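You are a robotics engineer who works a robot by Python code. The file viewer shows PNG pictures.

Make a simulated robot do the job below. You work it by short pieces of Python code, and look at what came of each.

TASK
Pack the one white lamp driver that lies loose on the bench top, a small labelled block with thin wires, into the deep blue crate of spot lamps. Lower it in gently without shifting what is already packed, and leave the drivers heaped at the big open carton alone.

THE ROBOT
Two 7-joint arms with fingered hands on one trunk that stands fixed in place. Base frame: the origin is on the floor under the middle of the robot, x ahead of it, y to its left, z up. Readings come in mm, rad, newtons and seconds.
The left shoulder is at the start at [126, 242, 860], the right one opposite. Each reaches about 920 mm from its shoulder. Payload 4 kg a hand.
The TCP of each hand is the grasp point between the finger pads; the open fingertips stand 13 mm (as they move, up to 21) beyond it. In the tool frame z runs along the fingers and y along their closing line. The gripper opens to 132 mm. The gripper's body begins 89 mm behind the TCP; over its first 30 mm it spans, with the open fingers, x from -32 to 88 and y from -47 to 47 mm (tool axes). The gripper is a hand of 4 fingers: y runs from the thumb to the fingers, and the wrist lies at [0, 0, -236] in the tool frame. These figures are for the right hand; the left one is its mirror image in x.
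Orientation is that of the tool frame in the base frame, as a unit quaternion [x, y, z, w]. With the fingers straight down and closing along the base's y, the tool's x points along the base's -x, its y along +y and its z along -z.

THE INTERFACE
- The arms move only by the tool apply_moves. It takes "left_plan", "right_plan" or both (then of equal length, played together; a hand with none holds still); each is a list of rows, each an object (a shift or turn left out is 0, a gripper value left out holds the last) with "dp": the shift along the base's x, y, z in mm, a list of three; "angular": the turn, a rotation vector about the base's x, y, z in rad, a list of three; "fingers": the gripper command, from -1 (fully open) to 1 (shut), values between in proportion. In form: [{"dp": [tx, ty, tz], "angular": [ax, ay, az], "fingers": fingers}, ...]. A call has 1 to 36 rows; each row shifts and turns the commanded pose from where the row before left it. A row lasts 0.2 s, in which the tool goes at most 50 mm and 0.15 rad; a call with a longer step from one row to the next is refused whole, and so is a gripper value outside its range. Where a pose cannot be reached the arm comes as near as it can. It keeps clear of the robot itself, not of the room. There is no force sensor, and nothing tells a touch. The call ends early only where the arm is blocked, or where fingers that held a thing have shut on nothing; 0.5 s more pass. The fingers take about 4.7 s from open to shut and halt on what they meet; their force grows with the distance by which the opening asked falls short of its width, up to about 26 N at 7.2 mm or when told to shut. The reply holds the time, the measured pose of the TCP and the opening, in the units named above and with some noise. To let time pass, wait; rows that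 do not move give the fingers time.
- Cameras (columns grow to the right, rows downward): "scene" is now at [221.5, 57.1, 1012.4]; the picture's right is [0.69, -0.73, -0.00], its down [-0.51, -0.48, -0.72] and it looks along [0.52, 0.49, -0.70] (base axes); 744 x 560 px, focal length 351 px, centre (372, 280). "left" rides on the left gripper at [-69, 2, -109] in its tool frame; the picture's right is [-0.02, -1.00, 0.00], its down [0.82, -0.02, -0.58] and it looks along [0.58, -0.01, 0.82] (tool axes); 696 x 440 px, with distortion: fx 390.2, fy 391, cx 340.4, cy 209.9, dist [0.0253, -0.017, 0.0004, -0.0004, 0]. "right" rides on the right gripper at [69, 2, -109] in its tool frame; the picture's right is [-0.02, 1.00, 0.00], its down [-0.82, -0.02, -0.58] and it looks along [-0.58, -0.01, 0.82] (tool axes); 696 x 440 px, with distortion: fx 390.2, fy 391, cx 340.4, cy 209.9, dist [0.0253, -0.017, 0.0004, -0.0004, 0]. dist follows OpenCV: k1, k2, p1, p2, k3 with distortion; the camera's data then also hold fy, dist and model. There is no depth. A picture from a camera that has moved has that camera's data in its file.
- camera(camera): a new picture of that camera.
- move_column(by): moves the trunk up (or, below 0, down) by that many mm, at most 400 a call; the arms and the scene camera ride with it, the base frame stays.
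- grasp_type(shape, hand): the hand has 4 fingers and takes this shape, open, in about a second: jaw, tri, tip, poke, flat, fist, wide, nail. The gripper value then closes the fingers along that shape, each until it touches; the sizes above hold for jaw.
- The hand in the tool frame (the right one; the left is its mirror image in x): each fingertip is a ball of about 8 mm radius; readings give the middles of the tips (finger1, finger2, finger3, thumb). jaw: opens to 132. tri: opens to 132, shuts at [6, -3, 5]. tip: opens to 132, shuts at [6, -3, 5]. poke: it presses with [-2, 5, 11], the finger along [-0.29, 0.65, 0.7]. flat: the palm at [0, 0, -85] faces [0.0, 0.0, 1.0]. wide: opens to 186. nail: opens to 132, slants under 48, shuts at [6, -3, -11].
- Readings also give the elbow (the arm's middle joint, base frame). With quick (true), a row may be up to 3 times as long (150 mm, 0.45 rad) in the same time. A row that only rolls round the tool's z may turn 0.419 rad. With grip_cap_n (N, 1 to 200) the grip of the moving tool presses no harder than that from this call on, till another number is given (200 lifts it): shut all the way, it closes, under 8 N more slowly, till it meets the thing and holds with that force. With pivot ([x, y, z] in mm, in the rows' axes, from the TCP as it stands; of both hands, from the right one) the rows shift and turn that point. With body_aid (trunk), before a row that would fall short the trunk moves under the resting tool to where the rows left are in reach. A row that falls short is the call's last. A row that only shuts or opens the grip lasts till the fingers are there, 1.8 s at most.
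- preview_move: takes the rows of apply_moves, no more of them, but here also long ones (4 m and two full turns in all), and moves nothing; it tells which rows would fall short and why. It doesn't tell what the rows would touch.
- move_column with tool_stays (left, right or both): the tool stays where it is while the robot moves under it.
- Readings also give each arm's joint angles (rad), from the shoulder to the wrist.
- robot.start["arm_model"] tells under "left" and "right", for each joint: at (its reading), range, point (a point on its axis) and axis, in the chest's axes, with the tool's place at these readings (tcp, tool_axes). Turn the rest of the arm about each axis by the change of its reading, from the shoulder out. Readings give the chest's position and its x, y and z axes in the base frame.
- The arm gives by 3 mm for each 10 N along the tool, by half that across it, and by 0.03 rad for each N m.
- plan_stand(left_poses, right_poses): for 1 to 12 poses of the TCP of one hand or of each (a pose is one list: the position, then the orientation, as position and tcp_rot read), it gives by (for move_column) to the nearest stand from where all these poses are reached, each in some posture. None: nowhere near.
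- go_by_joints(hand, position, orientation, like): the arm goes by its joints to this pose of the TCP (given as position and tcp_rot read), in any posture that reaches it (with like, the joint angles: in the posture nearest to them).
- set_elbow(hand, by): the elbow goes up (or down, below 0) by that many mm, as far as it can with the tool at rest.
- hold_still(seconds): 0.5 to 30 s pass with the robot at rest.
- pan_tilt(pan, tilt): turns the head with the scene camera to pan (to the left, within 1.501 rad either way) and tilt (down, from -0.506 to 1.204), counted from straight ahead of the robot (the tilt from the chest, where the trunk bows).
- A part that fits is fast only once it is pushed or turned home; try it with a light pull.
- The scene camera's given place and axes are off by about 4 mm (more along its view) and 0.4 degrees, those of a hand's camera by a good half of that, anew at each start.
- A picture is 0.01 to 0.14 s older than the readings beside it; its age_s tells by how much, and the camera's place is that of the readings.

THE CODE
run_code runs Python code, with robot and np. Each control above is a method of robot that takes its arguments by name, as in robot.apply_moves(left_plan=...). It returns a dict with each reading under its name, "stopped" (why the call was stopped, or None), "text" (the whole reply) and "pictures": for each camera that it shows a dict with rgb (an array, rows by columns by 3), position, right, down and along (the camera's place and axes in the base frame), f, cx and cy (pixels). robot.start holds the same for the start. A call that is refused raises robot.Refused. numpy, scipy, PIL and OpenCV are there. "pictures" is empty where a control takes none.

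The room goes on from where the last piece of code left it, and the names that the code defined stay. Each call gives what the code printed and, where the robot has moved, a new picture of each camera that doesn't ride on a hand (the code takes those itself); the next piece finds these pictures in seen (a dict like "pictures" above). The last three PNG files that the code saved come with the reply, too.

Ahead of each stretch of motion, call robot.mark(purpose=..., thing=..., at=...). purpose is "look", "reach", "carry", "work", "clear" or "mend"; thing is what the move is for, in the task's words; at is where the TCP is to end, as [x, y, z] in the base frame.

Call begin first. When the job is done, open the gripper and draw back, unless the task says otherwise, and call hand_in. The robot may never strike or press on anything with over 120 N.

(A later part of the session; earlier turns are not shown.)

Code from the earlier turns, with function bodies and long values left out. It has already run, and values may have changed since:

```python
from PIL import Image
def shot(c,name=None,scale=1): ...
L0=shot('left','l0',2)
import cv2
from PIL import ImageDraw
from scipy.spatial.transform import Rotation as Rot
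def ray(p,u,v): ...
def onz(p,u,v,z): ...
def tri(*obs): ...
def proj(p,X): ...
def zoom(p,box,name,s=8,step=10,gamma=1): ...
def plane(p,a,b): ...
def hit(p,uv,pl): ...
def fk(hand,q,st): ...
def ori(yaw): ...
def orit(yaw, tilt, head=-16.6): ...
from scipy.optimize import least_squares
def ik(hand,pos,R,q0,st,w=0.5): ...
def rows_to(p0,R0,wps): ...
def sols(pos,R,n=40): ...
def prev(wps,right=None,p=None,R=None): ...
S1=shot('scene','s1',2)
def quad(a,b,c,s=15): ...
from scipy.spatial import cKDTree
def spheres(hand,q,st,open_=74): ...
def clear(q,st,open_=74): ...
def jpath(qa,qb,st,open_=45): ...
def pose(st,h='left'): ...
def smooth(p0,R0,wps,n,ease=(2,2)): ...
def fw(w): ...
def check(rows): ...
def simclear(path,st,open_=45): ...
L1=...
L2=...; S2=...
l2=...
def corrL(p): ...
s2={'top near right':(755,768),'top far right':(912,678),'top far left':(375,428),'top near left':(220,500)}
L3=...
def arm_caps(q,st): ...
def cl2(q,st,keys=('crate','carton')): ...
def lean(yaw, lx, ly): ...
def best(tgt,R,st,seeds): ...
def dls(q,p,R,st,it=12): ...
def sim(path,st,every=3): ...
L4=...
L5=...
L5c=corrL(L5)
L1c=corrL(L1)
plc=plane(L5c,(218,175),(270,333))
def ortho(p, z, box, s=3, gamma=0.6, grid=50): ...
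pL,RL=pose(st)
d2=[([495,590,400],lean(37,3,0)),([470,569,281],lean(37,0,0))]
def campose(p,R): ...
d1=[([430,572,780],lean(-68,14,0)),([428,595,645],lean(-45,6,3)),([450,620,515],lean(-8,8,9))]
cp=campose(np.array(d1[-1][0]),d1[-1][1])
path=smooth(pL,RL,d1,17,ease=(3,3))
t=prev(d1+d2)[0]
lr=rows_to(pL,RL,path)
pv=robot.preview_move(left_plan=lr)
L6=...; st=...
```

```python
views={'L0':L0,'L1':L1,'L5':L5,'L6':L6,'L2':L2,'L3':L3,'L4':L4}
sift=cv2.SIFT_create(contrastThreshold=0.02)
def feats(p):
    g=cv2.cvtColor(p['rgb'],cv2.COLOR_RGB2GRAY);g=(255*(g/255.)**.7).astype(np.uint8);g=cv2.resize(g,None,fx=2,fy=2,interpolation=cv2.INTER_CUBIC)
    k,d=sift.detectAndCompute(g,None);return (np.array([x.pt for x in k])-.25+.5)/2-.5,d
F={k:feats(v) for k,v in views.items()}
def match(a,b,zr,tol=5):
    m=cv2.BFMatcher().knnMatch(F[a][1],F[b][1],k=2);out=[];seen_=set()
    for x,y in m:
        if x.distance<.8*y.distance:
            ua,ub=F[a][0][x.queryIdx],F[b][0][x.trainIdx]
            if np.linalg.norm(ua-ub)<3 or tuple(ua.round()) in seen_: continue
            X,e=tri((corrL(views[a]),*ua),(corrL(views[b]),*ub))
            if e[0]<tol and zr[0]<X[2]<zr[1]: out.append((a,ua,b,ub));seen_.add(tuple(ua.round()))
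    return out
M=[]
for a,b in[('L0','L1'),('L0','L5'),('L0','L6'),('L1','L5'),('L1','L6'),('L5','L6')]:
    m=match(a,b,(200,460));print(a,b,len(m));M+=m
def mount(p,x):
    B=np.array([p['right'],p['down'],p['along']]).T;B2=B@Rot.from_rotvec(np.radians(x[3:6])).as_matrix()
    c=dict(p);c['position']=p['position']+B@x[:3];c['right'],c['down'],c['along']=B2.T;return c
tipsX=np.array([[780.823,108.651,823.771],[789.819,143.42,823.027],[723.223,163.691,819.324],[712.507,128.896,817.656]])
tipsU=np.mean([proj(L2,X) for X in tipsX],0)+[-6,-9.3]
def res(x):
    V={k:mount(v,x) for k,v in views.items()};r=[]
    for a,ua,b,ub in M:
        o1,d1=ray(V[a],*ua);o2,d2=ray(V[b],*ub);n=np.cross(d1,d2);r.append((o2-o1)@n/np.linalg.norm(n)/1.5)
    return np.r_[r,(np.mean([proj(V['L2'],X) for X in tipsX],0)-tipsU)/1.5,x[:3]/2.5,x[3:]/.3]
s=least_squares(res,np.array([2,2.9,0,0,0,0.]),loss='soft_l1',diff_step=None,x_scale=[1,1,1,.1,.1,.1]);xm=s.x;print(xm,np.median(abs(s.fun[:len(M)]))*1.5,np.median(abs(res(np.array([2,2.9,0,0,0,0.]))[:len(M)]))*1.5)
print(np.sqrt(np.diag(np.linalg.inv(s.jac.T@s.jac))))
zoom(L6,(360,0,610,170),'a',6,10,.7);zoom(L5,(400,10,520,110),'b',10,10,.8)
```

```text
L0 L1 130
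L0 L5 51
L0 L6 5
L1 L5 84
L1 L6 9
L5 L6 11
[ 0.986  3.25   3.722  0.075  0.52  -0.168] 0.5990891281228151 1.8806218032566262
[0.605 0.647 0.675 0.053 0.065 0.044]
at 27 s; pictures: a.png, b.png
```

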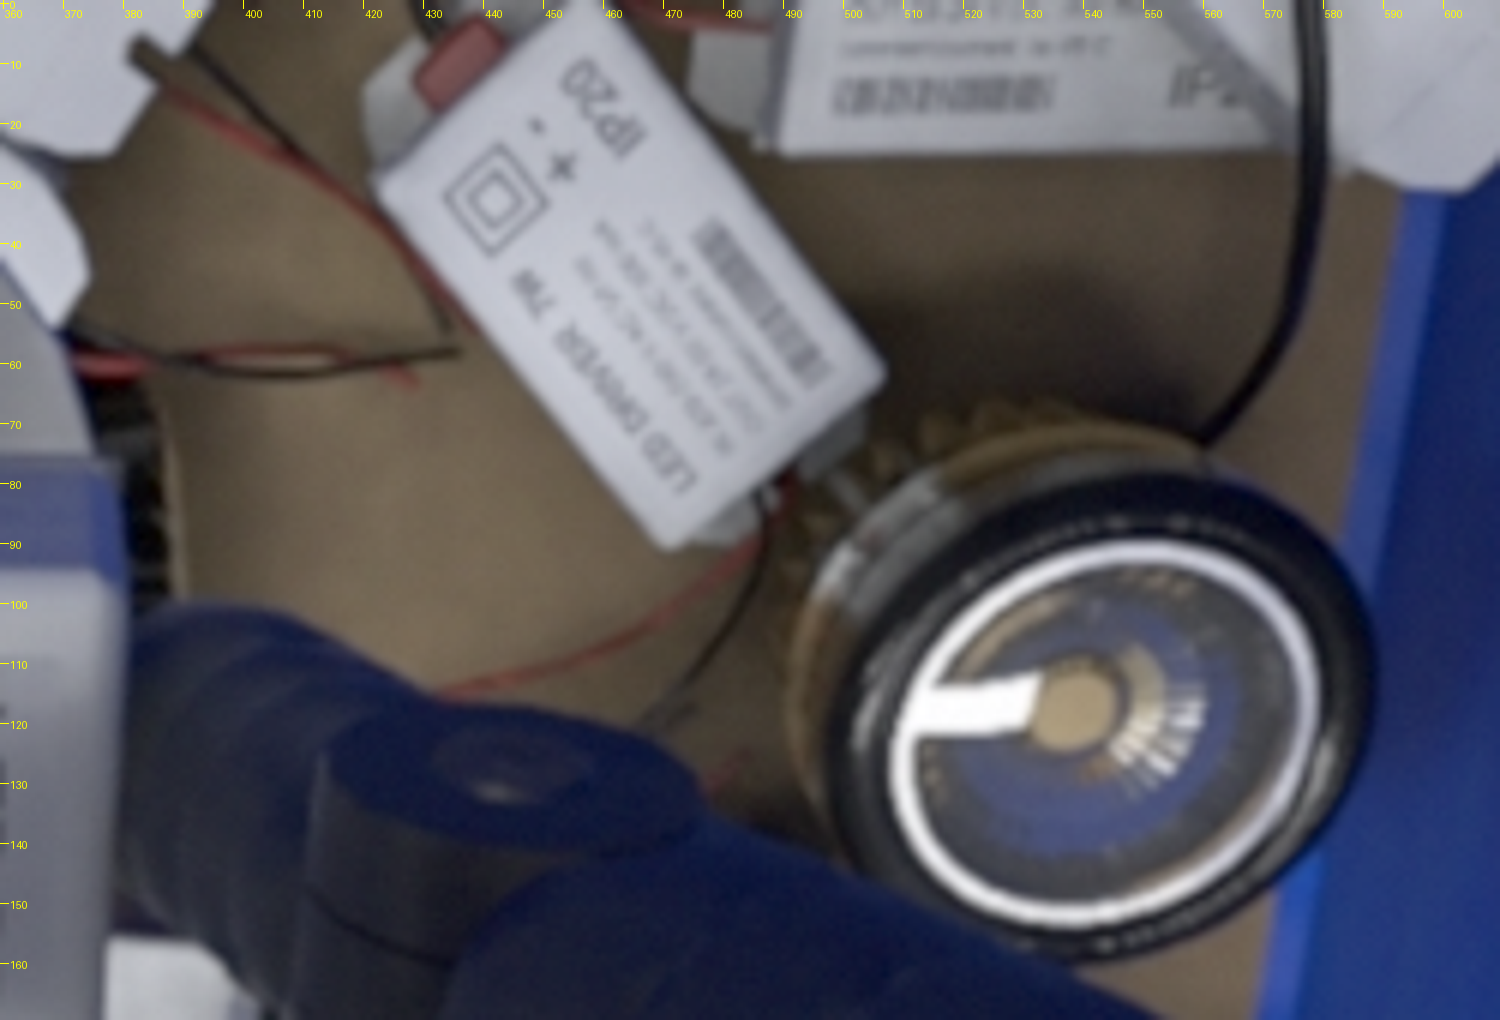

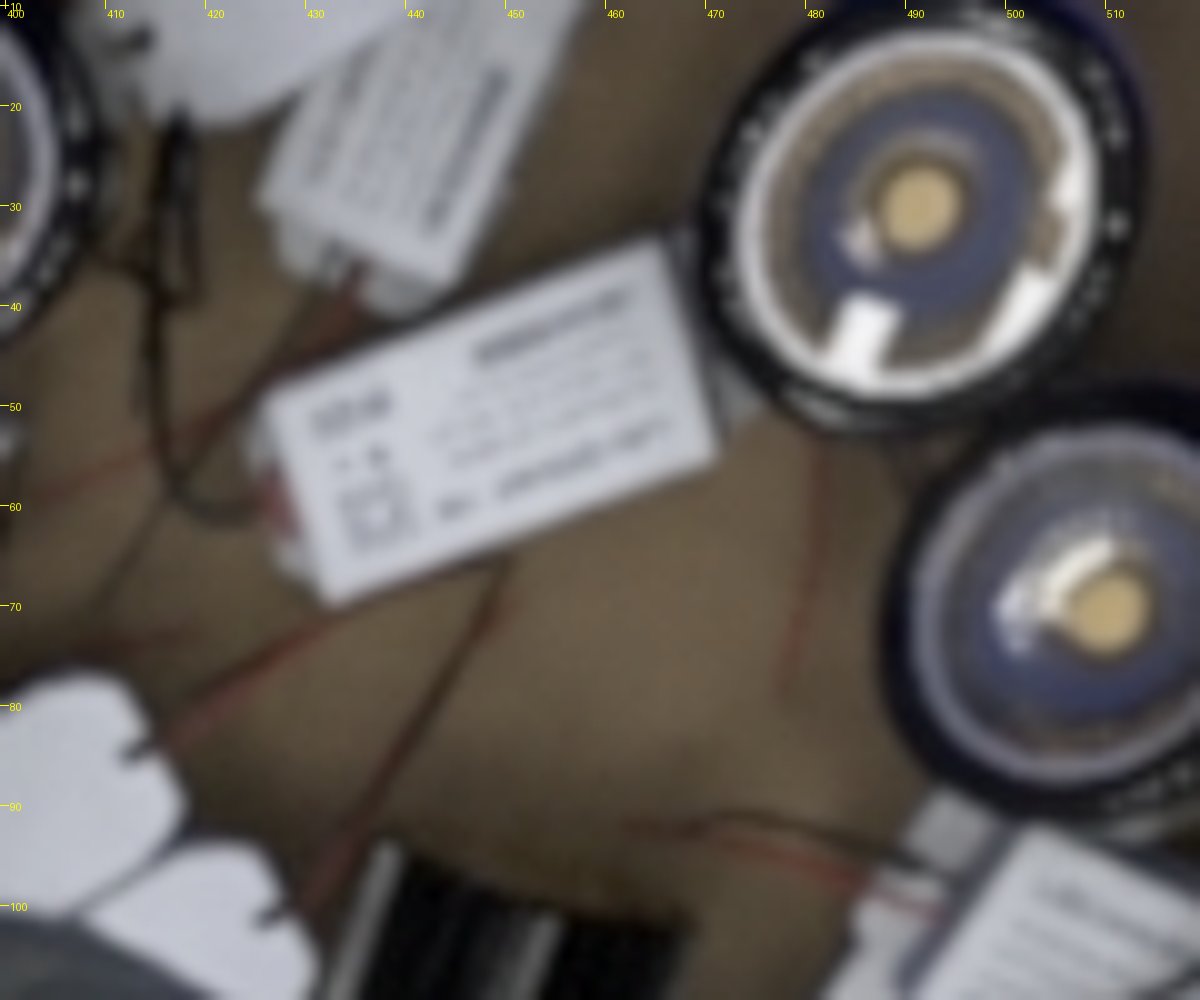

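```python
V={k:mount(v,xm) for k,v in views.items()}
cs={'A':((471.7,55.5),(470.5,92)),'B':((465.3,32.8),(507.7,62)),'C':((425.3,49.3),(457,-1.5)),'D':((432.3,70.5),(421.5,30)),'sq':((437,61),(441.8,32.5)),'plus':((437,55),(453,27.3)),
'd2corner':((444.5,39),(489,25.3)),'lamp ring':((491.3,30.7),(543.3,121.8)),'lamp led':((491.5,30.3),(537.7,118)),'slot':((412,85.5),(381.5,7))}
T3={}
for k,(a,b) in cs.items(): T3[k],e=tri((V['L5'],*a),(V['L6'],*b));print(k,T3[k],e)
print('slot',tri((V['L5'],412,85.5),(V['L6'],381.5,7),(V['L1'],202,8)))
for z in (240,250,260):
    for v,i in(('L5',0),('L6',1)):
        Q=[onz(V[v],*cs[k][i],z) for k in 'ABCD'];print(z,v,np.mean(Q,0),[round(float(np.linalg.norm(Q[j]-Q[(j+1)%4])),1) for j in range(4)])
# held driver size from L2/L3 and pose in hand
l3={'top near right':(381.5,96),'top far right':(262.5,95.5),'top far left':(282.5,263),'top near left':(373,265)}
for k in l3: print(k,tri((V['L2'],*l2[k]),(V['L3'],*l3[k])),tri((V['L2'],*l2[k]),(S2,*(np.array(s2[k])/12-.5+[550,330]-[2.2,-1.4]))))
print('tape',tri((V['L2'],559.5,46),(V['L3'],658,59.5)),tri((V['L2'],532,26),(V['L3'],623.5,33.5)))
pL,RL=pose(st)
def fitbox(c,uvs,Lx,W,x0):
    B=np.array([[-Lx/2,-W/2,0],[-Lx/2,W/2,0],[Lx/2,W/2,0],[Lx/2,-W/2,0]])
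    f=lambda x:np.concatenate([proj(c,pL+RL.apply(x[:3]+Rot.from_rotvec(x[3:]).apply(b)))-uv for b,uv in zip(B,uvs)])
    s=least_squares(f,x0);return s.x,abs(s.fun).max()
for Lx,W in((62,32),(62,33),(63,33),(64,34)):
    print(Lx,W,fitbox(V['L6'],list(l3.values()),Lx,W,np.array([0,0,-2,0.001,0.001,0.001])))
```

```text
A [423.8 552.2 285.5] [0.5, 0.5]
B [445.4 525.8 286.9] [0.1, 0.1]
C [493.3 565.3 289.2] [0.7, 0.7]
D [472.9 591.6 284.1] [0.9, 0.9]
sq [470.5 575.9 286.3] [0.2, 0.2]
plus [473.6 567.6 287. ] [0.0, 0.0]
d2corner [472.  542.2 288. ] [0.8, 0.8]
lamp ring [411.  508.2 334.7] [0.3, 0.3]
lamp led [410.8 508.8 323.5] [0.1, 0.1]
slot [492.7 619.8 304.7] [0.1, 0.1]
slot (array([492.6, 619.7, 305.9]), [0.2, 0.2, 0.2])
240 L5 [462.51  566.263 240.   ] [36.8, 67.2, 36.8, 66.8]
240 L6 [453.743 553.786 240.   ] [38.2, 70.2, 36.2, 71.6]
250 L5 [461.702 564.671 250.   ] [36.3, 66.3, 36.3, 65.9]
250 L6 [454.89  554.813 250.   ] [37.2, 68.4, 35.2, 69.8]
260 L5 [460.893 563.079 260.   ] [35.8, 65.3, 35.8, 65.0]
260 L6 [456.037 555.84  260.   ] [36.2, 66.6, 34.3, 67.9]
top near right (array([741.2, 119.9, 761.7]), [0.6, 0.6]) (array([738.9, 114. , 782.2]), [0.3, 0.3])
top far right (array([767.1, 101.6, 796.3]), [1.0, 1.0]) (array([770.2, 104.5, 782.9]), [0.2, 0.2])
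top far left (array([786.2, 160.5, 788. ]), [0.3, 0.3]) (array([787.8, 163.4, 783.7]), [0.3, 0.3])
top near left (array([756.6, 172.3, 783.6]), [0.1, 0.1]) (array([756.6, 172.7, 783.3]), [0.2, 0.2])
tape (array([657.9, 131.8, 757.8]), [0.0, 0.0]) (array([668.7, 121.3, 757.9]), [0.1, 0.1])
62 32 (array([ 2.472,  1.579, -6.6  ,  0.039, -0.019, -0.037]), np.float64(1.0607165474158933))
62 33 (array([ 3.706,  1.658, -4.144,  0.045,  0.015, -0.039]), np.float64(0.2744422511614175))
63 33 (array([ 4.143,  1.651, -3.736,  0.042, -0.003, -0.038]), np.float64(0.6869159420987216))
64 34 (array([ 5.807,  1.724, -0.881,  0.045,  0.013, -0.039]), np.float64(0.32374296732388075))
at 27 s; pictures: none, as the robot has not moved
```

```python
Rdt=Rot.from_rotvec([0.048,0.005,-0.038]);ctop=np.array([4.5,1.7,-2.5])
endpl=(pL+RL.apply(ctop+Rdt.apply([-31.3,0,0])),RL.apply(Rdt.apply([1,0,0])))
print('flange top, tool',RL.inv().apply(hit(V['L6'],(326,76),endpl)-pL))
Rf=ori(39.2)*Rdt.inv()
pf=np.array([467.4,565.7,286.5+21.5])-Rf.apply(ctop);print(pf)
d2=[([482,603,435],lean(22,4,2)),([495,587,374],Rf),(pf+[3,2.5,25],Rf)]
path=smooth(pL,RL,d2,14,ease=(2,7));sim(path+[(pf,Rf)],st,2);t=prev(d2+[(pf,Rf)])[0];print(t)
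lr=rows_to(pL,RL,path);check(lr)
pv=robot.preview_move(left_plan=lr);print(pv['text'])
if 'fall short' not in pv['text']+t:
    robot.mark(purpose='carry',thing='white lamp driver',at=pf.tolist())
    st=robot.apply_moves(left_plan=lr);print(st['text'])
    L7=shot('left','l7',2);V['L7']=mount(L7,xm);zoom(L7,(0,0,696,440),'l7',2,20,.6)
```

```text
flange top, tool [-26.693   2.141  16.737]
[471.951 567.156 305.44 ]
[458. 618. 498.] [ 2.11  1.65 -2.04  1.77 -1.82  1.13 -1.38] 0 elb [126. 597. 845.] wr [432. 586. 731.] [67.0, 44.0, 178.0]
[471. 612. 470.] [ 2.07  1.57 -2.09  1.68 -1.73  1.06 -1.21] 0 elb [155. 596. 846.] wr [451. 591. 704.] [53.0, 44.0, 174.0]
[482. 603. 436.] [ 2.01  1.47 -2.14  1.57 -1.62  0.95 -1.06] 0 elb [186. 592. 844.] wr [465. 595. 672.] [44.0, 63.0, 180.0]
[493. 593. 393.] [ 1.92  1.32 -2.18  1.45 -1.55  0.89 -0.87] 0 elb [236. 579. 833.] wr [492. 583. 629.] [30.0, 90.0, 182.0]
[492. 582. 359.] [ 1.84  1.24 -2.2   1.38 -1.51  0.83 -0.78] 0 elb [260. 569. 820.] wr [498. 572. 595.] [31.0, 105.0, 198.0]
[481. 573. 338.] [ 1.8   1.23 -2.22  1.39 -1.53  0.77 -0.74] 0 elb [262. 567. 813.] wr [487. 564. 575.] [42.0, 121.0, 215.0]
[475. 570. 330.] [ 1.79  1.22 -2.23  1.4  -1.54  0.75 -0.72] 0 elb [263. 566. 811.] wr [481. 560. 567.] [45.0, 127.0, 222.0]
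[472. 567. 305.] [ 1.72  1.17 -2.23  1.35 -1.51  0.69 -0.72] 0 elb [274. 559. 798.] wr [478. 558. 542.] [42.0, 136.0, 236.0]
every row is in reach
rows 14 max step 24.2 0.102
every row is in reach
left fingertips at the last pose, as now bent (base frame): [[474.0, 597.0, 329.0], [446.0, 575.0, 328.0], [473.0, 540.0, 327.0], [500.0, 563.0, 327.0]]
t: 30.7
left_position: [473.3, 567.1, 332.9]
left_tcp_rot: [-0.316, 0.948, 0.024, -0.002]
left_gripper_width: 27.8
left_shape: jaw
left_fingertips: [[-17.4, 23.7, 5.5], [17.9, 22.9, 4.6], [17.9, -21.3, 3.7], [-17.7, -19.5, 5.5]]
left_joint angles: [1.731, 1.251, -2.135, 1.433, -1.6, 0.777, -0.689]
left_elbow: [252.5, 570.4, 809.4]
right_position: [448.9, -149.8, 933.9]
right_tcp_rot: [0.0, 1.0, 0.0, -0.001]
right_gripper_width: 132.0
right_shape: jaw
right_fingertips: [[18.0, 74.0, 4.2], [-17.7, 74.2, 4.9], [-17.7, -73.6, 5.8], [18.3, -73.9, 5.3]]
right_joint angles: [2.621, 0.665, -1.386, 1.855, 2.244, -1.934, -0.204]
right_elbow: [367.5, -438.1, 1036.4]
left joints allow a turn about the tool's z of: [2.269, -3.665]
trunk travel left (down, up): [-94.0, 662.0]
chest position: [108.5, -0.2, 866.1]
chest axes: [[0.9097, 0.0, -0.4152], [0.0, 1.0, -0.0001], [0.4152, 0.0, 0.9097]]
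head pan, tilt: [0.757, 0.281]
at 31 s; pictures: scene, l7.png
```

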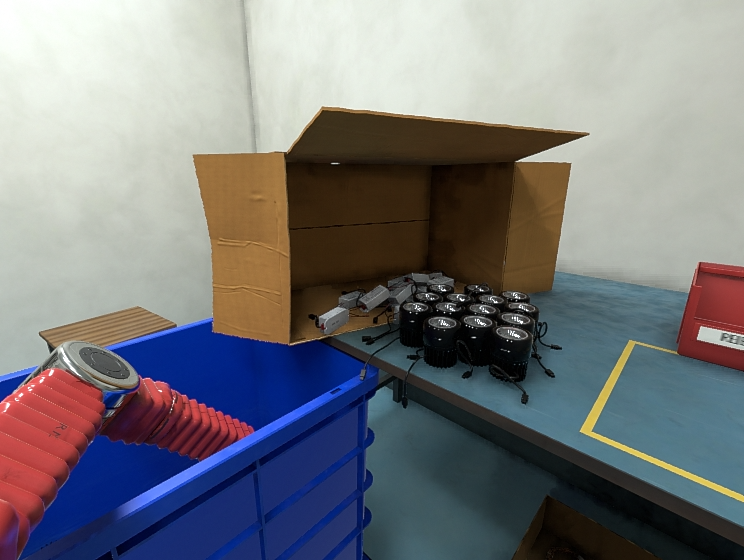

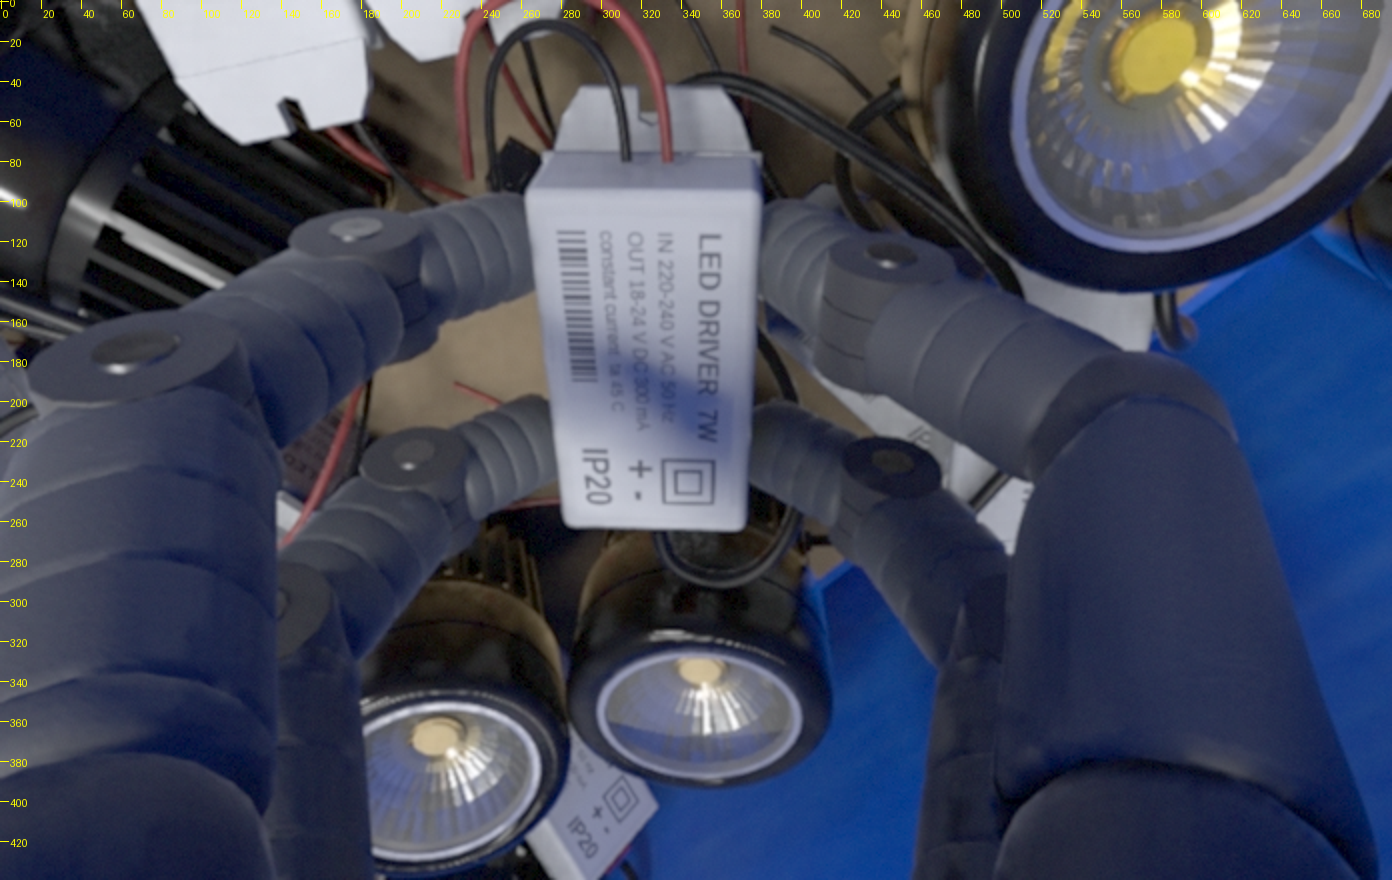

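```python
pL,RL=pose(st)
zoom(L7,(200,0,460,300),'a',4,20,.5);zoom(L7,(230,50,300,110),'b',14,10,.45)
for k in T3: print(k,proj(V['L7'],T3[k]).round(1))
print('led',tri((V['L5'],491.5,30.3),(V['L6'],537.7,118),(V['L7'],350.5,334)),tri((V['L6'],537.7,118),(V['L7'],350.5,334)))
print('slot2',tri((V['L5'],425.5,101.3),(V['L7'],143,50),(V['L1'],213.5,29.7)))
print('led2',tri((V['L5'],510,70.5),(V['L7'],218,367)),'led3',tri((V['L5'],391.7,25.7),(V['L7'],577,27)))
uu=np.array([.775,.632,0]);vv=np.array([-.632,.775,0]);c_low=np.array([458.9,558.7,286.5])
def loc(X): d=X-c_low;return np.array([d@uu,d@vv,d[2]]).round(1)
for uv in[(258,82),(380,168),(395,195),(400,250),(360,290)]:
    print(uv,[loc(onz(V['L7'],*uv,z)) for z in (272,292,305,320)])
print(loc(pL))
```

```text
A [297.9 215.1]
B [367.1 218. ]
C [371.6  92.7]
D [288.9  85.9]
sq [315.9 116.3]
plus [336.1 123.7]
d2corner [378.8 162.4]
lamp ring [347.7 350.7]
lamp led [347.1 329.4]
slot [240.7  -1. ]
led (array([411.4, 508.5, 325.8]), [0.6, 0.9, 1.1]) (array([412.4, 509.1, 327.1]), [0.9, 0.9])
slot2 (array([462.6, 634.9, 313. ]), [1.3, 0.6, 0.7])
led2 (array([365.3, 547.2, 337.5]), [0.1, 0.1]) led3 (array([549.1, 543.3, 325.4]), [0.3, 0.3])
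(258, 82) [array([ 29.5,  32.1, -14.5]), array([35.5, 27.1,  5.5]), array([39.4, 23.8, 18.5]), array([43.8, 20. , 33.5])]
(380, 168) [array([-11.7, -22.9, -14.5]), array([ -0.9, -21.4,   5.5]), array([  6.1, -20.5,  18.5]), array([ 14.3, -19.4,  33.5])]
(395, 195) [array([-27.2, -31.3, -14.5]), array([-14.5, -28.9,   5.5]), array([ -6.3, -27.3,  18.5]), array([  3.2, -25.5,  33.5])]
(400, 250) [array([-63.8, -36.8, -14.5]), array([-46.8, -33.7,   5.5]), array([-35.8, -31.7,  18.5]), array([-23.1, -29.4,  33.5])]
(360, 290) [array([-96.4, -15. , -14.5]), array([-75.6, -14.5,   5.5]), array([-62.1, -14.2,  18.5]), array([-46.5, -13.8,  33.5])]
[16.5 -2.6 46.4]
at 31 s; pictures: a.png, b.png
```

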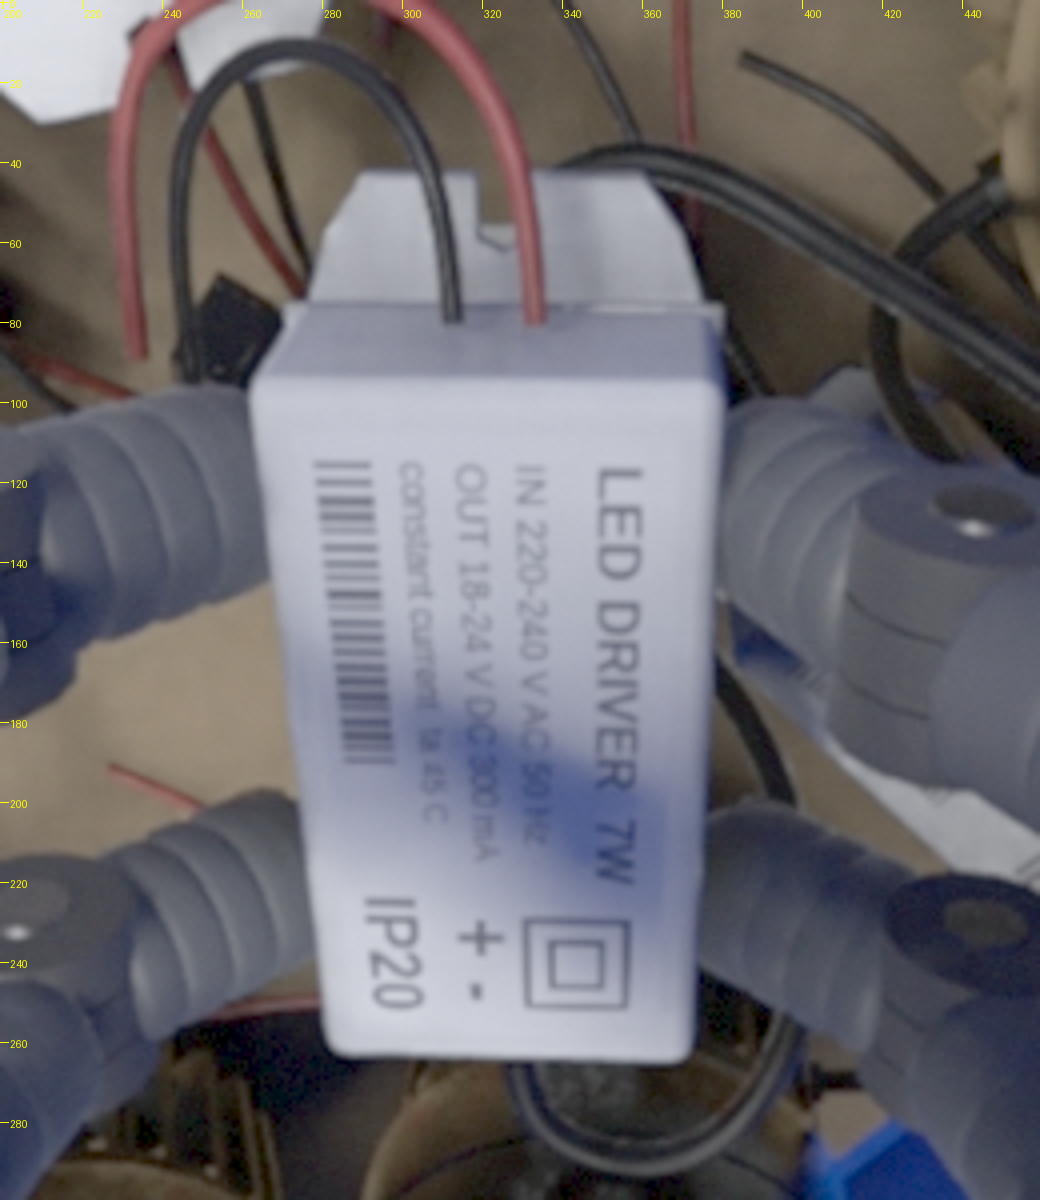

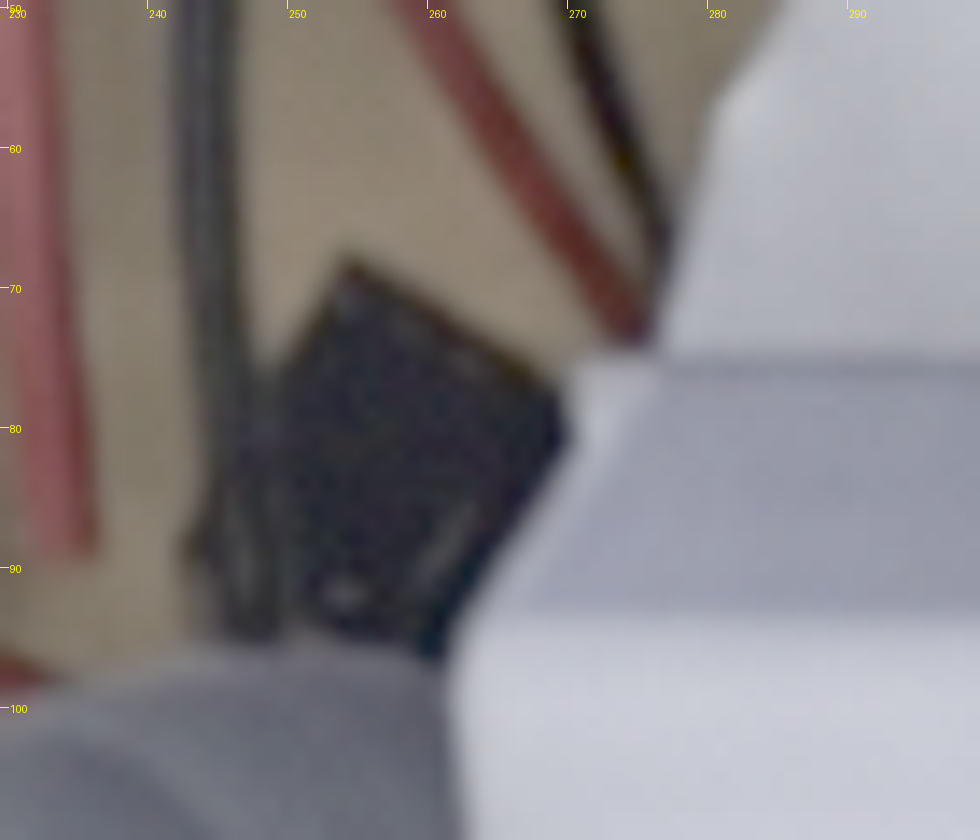

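```python
def intool(c,uv,x): return RL.inv().apply(hit(c,uv,(pL+RL.apply([x,0,0]),RL.apply([1,0,0])))-pL).round(1)
for nm,uv,x in[('thumb dist',(445,128),-27),('edge',(477,135),-27),('f1 dist',(178,114),-27),('edge',(145,121),-27),('f1 mid',(67,174),-30),('edge',(13,190),-30),('thumb mid',(560,178),-30),('edge',(618,220),-24)]: print(nm,intool(V['L7'],uv,x))
def circ(c,uvs,z):
    P=np.array([onz(c,*uv,z)[:2] for uv in uvs]);A=np.c_[2*P,np.ones(len(P))];x=np.linalg.lstsq(A,(P**2).sum(1),rcond=None)[0];return x[:2].round(1),round(float(np.sqrt(x[2]+x[0]**2+x[1]**2)),1)
for z in (330,335,340):
    print(z,'lamp3 ring',circ(V['L7'],[(520,2),(505,55),(520,103),(575,125),(640,108),(690,60)],z),'outer',circ(V['L7'],[(486,2),(474,60),(500,120),(570,146),(650,120),(694,84)],z),
     'lamp1 ring',circ(V['L7'],[(298,357),(350,323),(401,355),(352,390)],z),'outer',circ(V['L7'],[(285,355),(415,352),(352,393),(350,314)],z))
zoom(L5,(350,0,450,70),'a',12,10,.6);zoom(L7,(380,80,640,300),'b',5,20,.6)
```

```text
thumb dist [-27.  -28.1 -18.6]
edge [-27.  -34.9 -22.2]
f1 dist [-27.   37.9 -15. ]
edge [-27.   43.9 -20. ]
f1 mid [-30.   44.3 -50. ]
edge [-30.   49.7 -55.3]
thumb mid [-30.  -42.1 -46.8]
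edge [-24.  -53.  -51.1]
330 lamp3 ring (array([552.2, 538.2]), 24.9) outer (array([552.1, 539.5]), 32.0) lamp1 ring (array([401.5, 499.5]), 24.9) outer (array([402.7, 500.5]), 30.1)
335 lamp3 ring (array([551.1, 541.1]), 23.8) outer (array([551. , 542.2]), 30.6) lamp1 ring (array([407.1, 504. ]), 23.8) outer (array([408.3, 505. ]), 28.7)
340 lamp3 ring (array([550. , 543.9]), 22.7) outer (array([549.9, 545. ]), 29.1) lamp1 ring (array([412.8, 508.6]), 22.7) outer (array([413.9, 509.5]), 27.4)
at 31 s; pictures: a.png, b.png
```

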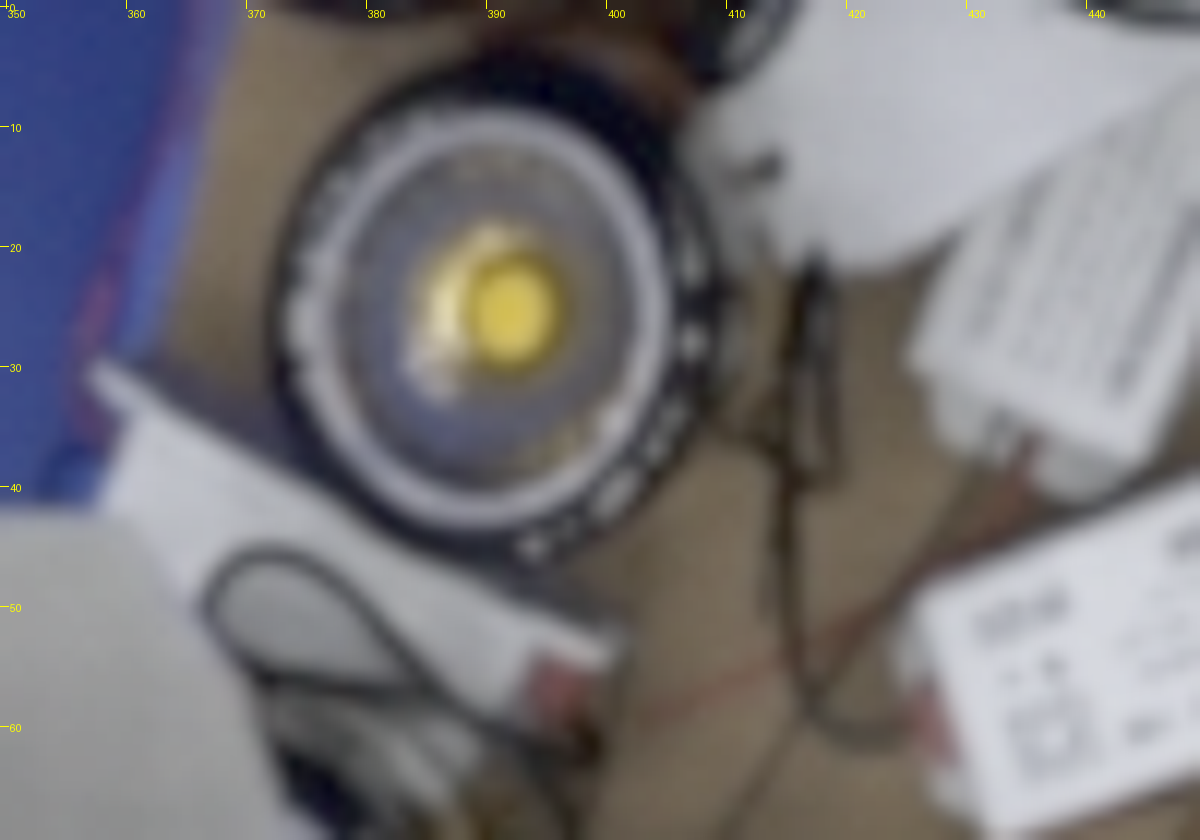

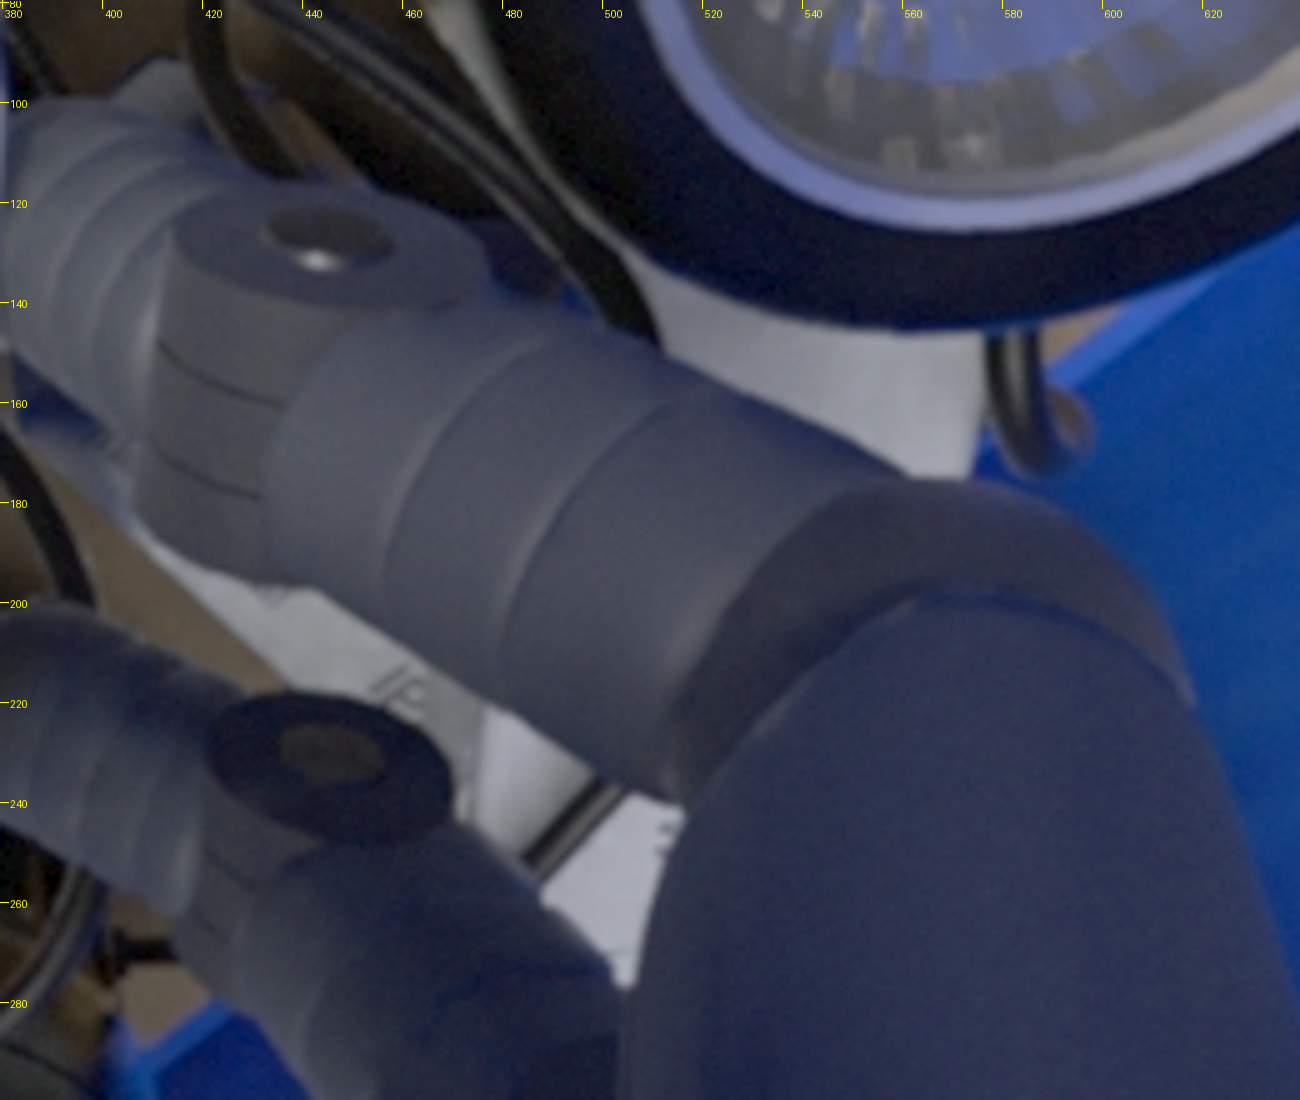

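```python
def cyl(c,r,z0,z1): return np.array([[c[0]+rr*np.cos(a),c[1]+rr*np.sin(a),z] for a in np.linspace(0,2*np.pi,90) for z,rr in [(z,r) for z in np.arange(z0,z1-2,2)]+[(z1,q) for q in np.arange(4,r,3)]])
def poly(c,uvs,z):
    P=[onz(c,*uv,z) for uv in uvs];return np.array([a+(b-a)*t-[0,0,dz] for a,b in zip(P,P[1:]) for t in np.linspace(0,1,12) for dz in(0,4,8)])
NB={'lamp1':cyl((412,508.5),28.5,270,338),'lamp2':cyl((365,547),28.5,270,350),'lamp3':cyl((550,543.5),28.5,270,338),
'lying':np.array([[430+28*np.cos(a),y,293+28*np.sin(a)] for a in np.linspace(0,np.pi,40) for y in range(618,680,3)]),
'U1':poly(V['L7'],[(185,5),(209,30),(274,16),(281,0)],306),'U2':poly(V['L7'],[(88,38),(122,72),(181,61),(186,40)],313),
'D3':poly(V['L5'],[(409,10),(415,21),(422,22),(439,10),(452,1)],312)}
for k in('U1','U2','D3'):print(k,NB[k][::36].round())
NK={k:cKDTree(v) for k,v in NB.items()}
def fingers_sph(op):
    S=[]
    for x in(-18,18):
        for ch in([(23.5,5,8),(37,-15,9.5),(44,-50,12)],[(-20.5,5,8),(-29,-18,9.5),(-42,-47,12)]):
            ch=np.array(ch);ch[:,0]+=np.sign(ch[:,0])*op*np.array([1,.9,.6])
            for a,b in zip(ch,ch[1:]):
                for t in np.linspace(0,1,7):c=a+(b-a)*t;S.append([x*(1+max(0,-c[1])/300),c[0],c[1],c[2]])
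    return np.array(S)
def fclear(p,R,op=0):
    S=fingers_sph(op);X=p+R.apply(S[:,:3]);return {k:round(float((t.query(X)[0]-S[:,3]).min()),1) for k,t in NK.items()}
def final(u,v,psi,Rd_=Rdt):
    R=ori(psi)*Rd_.inv();return c_low+u*uu+v*vv+[0,0,21.5]-R.apply(ctop),R
for psi in(39,32,25):
  for u_ in(3,7,11):
    for v_ in(0,3):
        p,R=final(u_,v_,psi);lp=p+R.apply([58,-10,8])
        print(psi,u_,v_,fclear(p,R,5),'loop',round(np.linalg.norm(lp[:2]-[412,508.5])-28,1))
```

```text
U1 [[480. 632. 306.]
 [479. 623. 306.]
 [496. 609. 306.]]
U2 [[455. 650. 313.]
 [452. 638. 313.]
 [467. 625. 313.]]
D3 [[533. 518. 312.]
 [520. 529. 312.]
 [509. 527. 312.]
 [491. 506. 312.]]
39 3 0 {'lamp1': 22.5, 'lamp2': 29.3, 'lamp3': 3.7, 'lying': 7.3, 'U1': 21.3, 'U2': 14.1, 'D3': 12.7} loop -10.8
39 3 3 {'lamp1': 21.6, 'lamp2': 29.1, 'lamp3': 5.2, 'lying': 4.7, 'U1': 20.9, 'U2': 13.1, 'D3': 15.4} loop -10.5
39 7 0 {'lamp1': 26.4, 'lamp2': 33.2, 'lamp3': 0.5, 'lying': 7.3, 'U1': 17.5, 'U2': 10.8, 'D3': 14.1} loop -6.8
39 7 3 {'lamp1': 25.3, 'lamp2': 33.0, 'lamp3': 2.4, 'lying': 4.7, 'U1': 17.1, 'U2': 9.5, 'D3': 16.6} loop -6.5
39 11 0 {'lamp1': 30.1, 'lamp2': 37.2, 'lamp3': -2.5, 'lying': 7.8, 'U1': 13.7, 'U2': 7.7, 'D3': 15.9} loop -2.8
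39 11 3 {'lamp1': 29.0, 'lamp2': 36.9, 'lamp3': -0.5, 'lying': 5.4, 'U1': 13.2, 'U2': 6.1, 'D3': 18.3} loop -2.6
32 3 0 {'lamp1': 18.0, 'lamp2': 34.5, 'lamp3': 7.3, 'lying': 10.0, 'U1': 18.2, 'U2': 11.9, 'D3': 9.9} loop -10.1
32 3 3 {'lamp1': 16.6, 'lamp2': 34.3, 'lamp3': 8.6, 'lying': 7.6, 'U1': 17.7, 'U2': 10.5, 'D3': 12.5} loop -8.7
32 7 0 {'lamp1': 21.5, 'lamp2': 38.4, 'lamp3': 3.9, 'lying': 10.6, 'U1': 14.5, 'U2': 9.2, 'D3': 10.5} loop -6.3
32 7 3 {'lamp1': 20.1, 'lamp2': 38.3, 'lamp3': 5.4, 'lying': 8.0, 'U1': 14.0, 'U2': 7.6, 'D3': 13.1} loop -5.2
32 11 0 {'lamp1': 25.0, 'lamp2': 42.4, 'lamp3': 0.5, 'lying': 11.6, 'U1': 10.8, 'U2': 7.0, 'D3': 11.9} loop -2.5
32 11 3 {'lamp1': 23.7, 'lamp2': 42.2, 'lamp3': 2.2, 'lying': 9.1, 'U1': 10.2, 'U2': 5.0, 'D3': 14.3} loop -1.5
25 3 0 {'lamp1': 12.6, 'lamp2': 39.8, 'lamp3': 12.0, 'lying': 13.8, 'U1': 15.6, 'U2': 11.7, 'D3': 8.6} loop -6.5
25 3 3 {'lamp1': 11.1, 'lamp2': 39.7, 'lamp3': 13.2, 'lying': 11.2, 'U1': 15.1, 'U2': 9.7, 'D3': 11.2} loop -4.5
25 7 0 {'lamp1': 16.1, 'lamp2': 43.8, 'lamp3': 8.3, 'lying': 14.6, 'U1': 12.0, 'U2': 9.7, 'D3': 8.2} loop -3.3
25 7 3 {'lamp1': 14.7, 'lamp2': 43.7, 'lamp3': 9.6, 'lying': 12.1, 'U1': 11.5, 'U2': 7.5, 'D3': 10.9} loop -1.5
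25 11 0 {'lamp1': 19.6, 'lamp2': 47.8, 'lamp3': 4.8, 'lying': 12.5, 'U1': 8.3, 'U2': 8.2, 'D3': 8.8} loop 0.1
25 11 3 {'lamp1': 18.3, 'lamp2': 47.7, 'lamp3': 6.2, 'lying': 10.2, 'U1': 7.8, 'U2': 6.0, 'D3': 11.3} loop 1.7
at 31 s; pictures: none, as the robot has not moved
```

```python
print('d2 P',tri((V['L6'],559.5,14),(V['L7'],461.5,219)))
pf,Rf=final(7,1.5,25);print(pf,loc(pf))
def W(u,v,z): p=c_low+u*uu+v*vv;p[2]=z;return p
Rm=ori(32)*Rdt.inv()
wps=[(W(17,-14,372),Rm),(W(21,-32,398),Rf),(W(20,-31,368),Rf),(W(14,-16,345),Rf),(W(11.5,-3,325),Rf)]
path=smooth(pL,RL,wps,18,ease=(2,6))
print([min(fclear(p,R).values()) for p,R in path]);sim(path,st,3)
lr=rows_to(pL,RL,path);check(lr)
pv=robot.preview_move(left_plan=lr);print(pv['text'])
if 'fall short' not in pv['text'] and min(min(fclear(p,R).values()) for p,R in path)>8:
    robot.mark(purpose='mend',thing="white lamp driver's wire",at=wps[-1][0].tolist())
    st=robot.apply_moves(left_plan=lr);print(st['text'])
    L8=robot.camera(camera='left')['pictures']['left'];V['L8']=mount(L8,xm);zoom(L8,(0,0,696,440),'l8',2,20,.6)
```

```text
d2 P (array([476.3, 495.4, 292.9]), [0.3, 0.3])
[468.146 564.581 305.44 ] [10.9 -1.3 18.9]
[12.3, 14.7, 16.5, 20.9, 27.6, 36.8, 44.7, 44.7, 34.2, 20.6, 11.4, 7.1, 9.4, 11.2, 12.4, 13.2, 13.7, 13.7]
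[477. 563. 357.] [ 1.79  1.29 -2.13  1.49 -1.63  0.84 -0.74] 0 elb [243. 574. 818.] wr [481. 552. 593.] [38.0, 121.0, 198.0]
[489. 552. 388.] [ 1.86  1.31 -2.11  1.55 -1.65  0.93 -0.82] 0 elb [239. 577. 828.] wr [493. 541. 624.] [28.0, 101.0, 165.0]
[495. 547. 386.] [ 1.85  1.29 -2.11  1.54 -1.65  0.92 -0.87] 0 elb [245. 575. 826.] wr [498. 536. 622.] [20.0, 100.0, 162.0]
[486. 551. 354.] [ 1.78  1.26 -2.13  1.49 -1.64  0.84 -0.88] 0 elb [253. 570. 815.] wr [490. 540. 590.] [26.0, 120.0, 192.0]
[474. 560. 333.] [ 1.74  1.25 -2.14  1.45 -1.62  0.77 -0.9 ] 0 elb [253. 569. 808.] wr [477. 549. 569.] [35.0, 134.0, 218.0]
[470. 564. 325.] [ 1.72  1.24 -2.14  1.43 -1.61  0.75 -0.91] 0 elb [254. 568. 805.] wr [473. 553. 561.] [38.0, 138.0, 227.0]
rows 18 max step 13.8 0.041
every row is in reach
left fingertips at the last pose, as now bent (base frame): [[478.0, 593.0, 321.0], [445.0, 578.0, 321.0], [462.0, 538.0, 319.0], [495.0, 554.0, 319.0]]
at 32 s; pictures: scene
```

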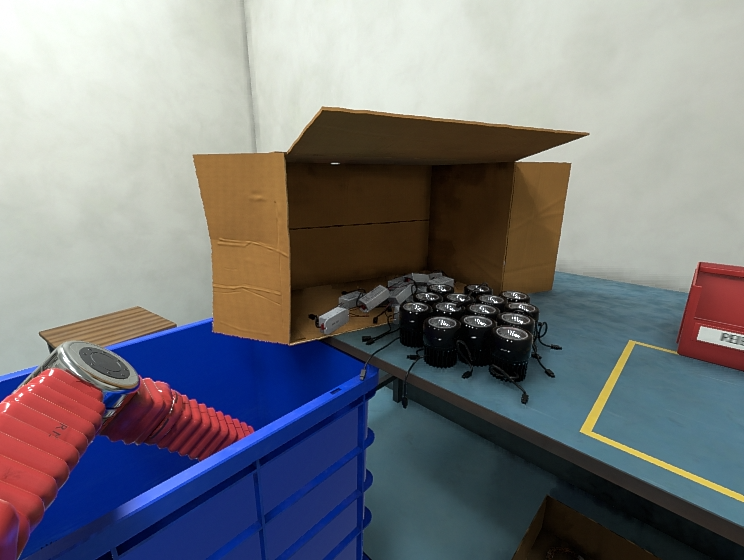

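```python
print('end wall',onz(V['L5'],361,20,268),'side wall',onz(V['L6'],592,85,268))
wps=[(W(15,-14,372),Rm),(W(16,-32,400),Rf),(W(14,-31,370),Rf),(W(10,-16,347),Rf),(W(11,-3,327),Rf)]
path=smooth(pL,RL,wps,18,ease=(2,6))
print([min(fclear(p,R).values()) for p,R in path]);sim(path,st,3)
lr=rows_to(pL,RL,path);check(lr)
pv=robot.preview_move(left_plan=lr);print(pv['text'])
if 'fall short' not in pv['text'] and min(min(fclear(p,R).values()) for p,R in path)>8 and onz(V['L5'],361,20,268)[0]>595:
    robot.mark(purpose='mend',thing="white lamp driver's wire",at=wps[-1][0].tolist())
    st=robot.apply_moves(left_plan=lr);print(st['text'])
    L8=robot.camera(camera='left')['pictures']['left'];V['L8']=mount(L8,xm);zoom(L8,(0,0,696,440),'l8',2,20,.6)
```

```text
end wall [615.091 558.475 268.   ] side wall [419.816 455.991 268.   ]
[12.3, 14.8, 16.9, 21.6, 28.7, 38.3, 46.6, 47.7, 38.0, 24.7, 15.9, 12.0, 12.9, 14.0, 14.5, 14.7, 14.7, 14.8]
[476. 562. 357.] [ 1.79  1.29 -2.13  1.5  -1.63  0.84 -0.74] 0 elb [243. 575. 818.] wr [481. 552. 593.] [37.0, 122.0, 199.0]
[486. 550. 389.] [ 1.86  1.32 -2.11  1.57 -1.66  0.93 -0.81] 0 elb [236. 578. 828.] wr [490. 539. 625.] [26.0, 103.0, 165.0]
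[491. 544. 389.] [ 1.86  1.31 -2.11  1.57 -1.67  0.93 -0.85] 0 elb [240. 577. 828.] wr [494. 533. 625.] [19.0, 101.0, 160.0]
[482. 548. 356.] [ 1.79  1.27 -2.13  1.52 -1.66  0.84 -0.86] 0 elb [250. 572. 817.] wr [486. 537. 592.] [23.0, 121.0, 191.0]
[472. 559. 335.] [ 1.74  1.26 -2.14  1.47 -1.63  0.78 -0.89] 0 elb [251. 570. 809.] wr [475. 548. 571.] [33.0, 134.0, 217.0]
[469. 563. 327.] [ 1.72  1.25 -2.14  1.44 -1.62  0.76 -0.91] 0 elb [253. 569. 806.] wr [473. 552. 563.] [38.0, 137.0, 226.0]
rows 18 max step 13.9 0.039
every row is in reach
left fingertips at the last pose, as now bent (base frame): [[478.0, 593.0, 323.0], [445.0, 578.0, 322.0], [462.0, 537.0, 321.0], [494.0, 553.0, 321.0]]
t: 35.8
left_position: [469.7, 562.9, 326.5]
left_tcp_rot: [-0.198, 0.98, 0.023, -0.005]
left_gripper_width: 27.6
left_shape: jaw
left_fingertips: [[-17.4, 23.7, 5.5], [17.9, 22.9, 4.6], [17.2, -20.1, 4.3], [-18.9, -18.8, 5.2]]
left_joint angles: [1.719, 1.244, -2.143, 1.438, -1.611, 0.757, -0.916]
left_elbow: [255.1, 565.5, 807.9]
right_position: [448.8, -149.8, 934.0]
right_tcp_rot: [0.0, 1.0, 0.0, -0.001]
right_gripper_width: 132.0
right_shape: jaw
right_fingertips: [[18.0, 74.0, 4.2], [-17.7, 74.2, 4.9], [-17.7, -73.6, 5.8], [18.3, -73.9, 5.3]]
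right_joint angles: [2.62, 0.665, -1.386, 1.855, 2.244, -1.932, -0.204]
right_elbow: [363.3, -435.9, 1037.4]
left joints allow a turn about the tool's z of: [2.094, -3.84]
trunk travel left (down, up): [-94.0, 662.0]
chest position: [108.3, -0.1, 866.6]
chest axes: [[0.9101, 0.0, -0.4144], [0.0, 1.0, -0.0001], [0.4144, 0.0001, 0.9101]]
head pan, tilt: [0.757, 0.281]
at 36 s; pictures: scene, l8.png
```

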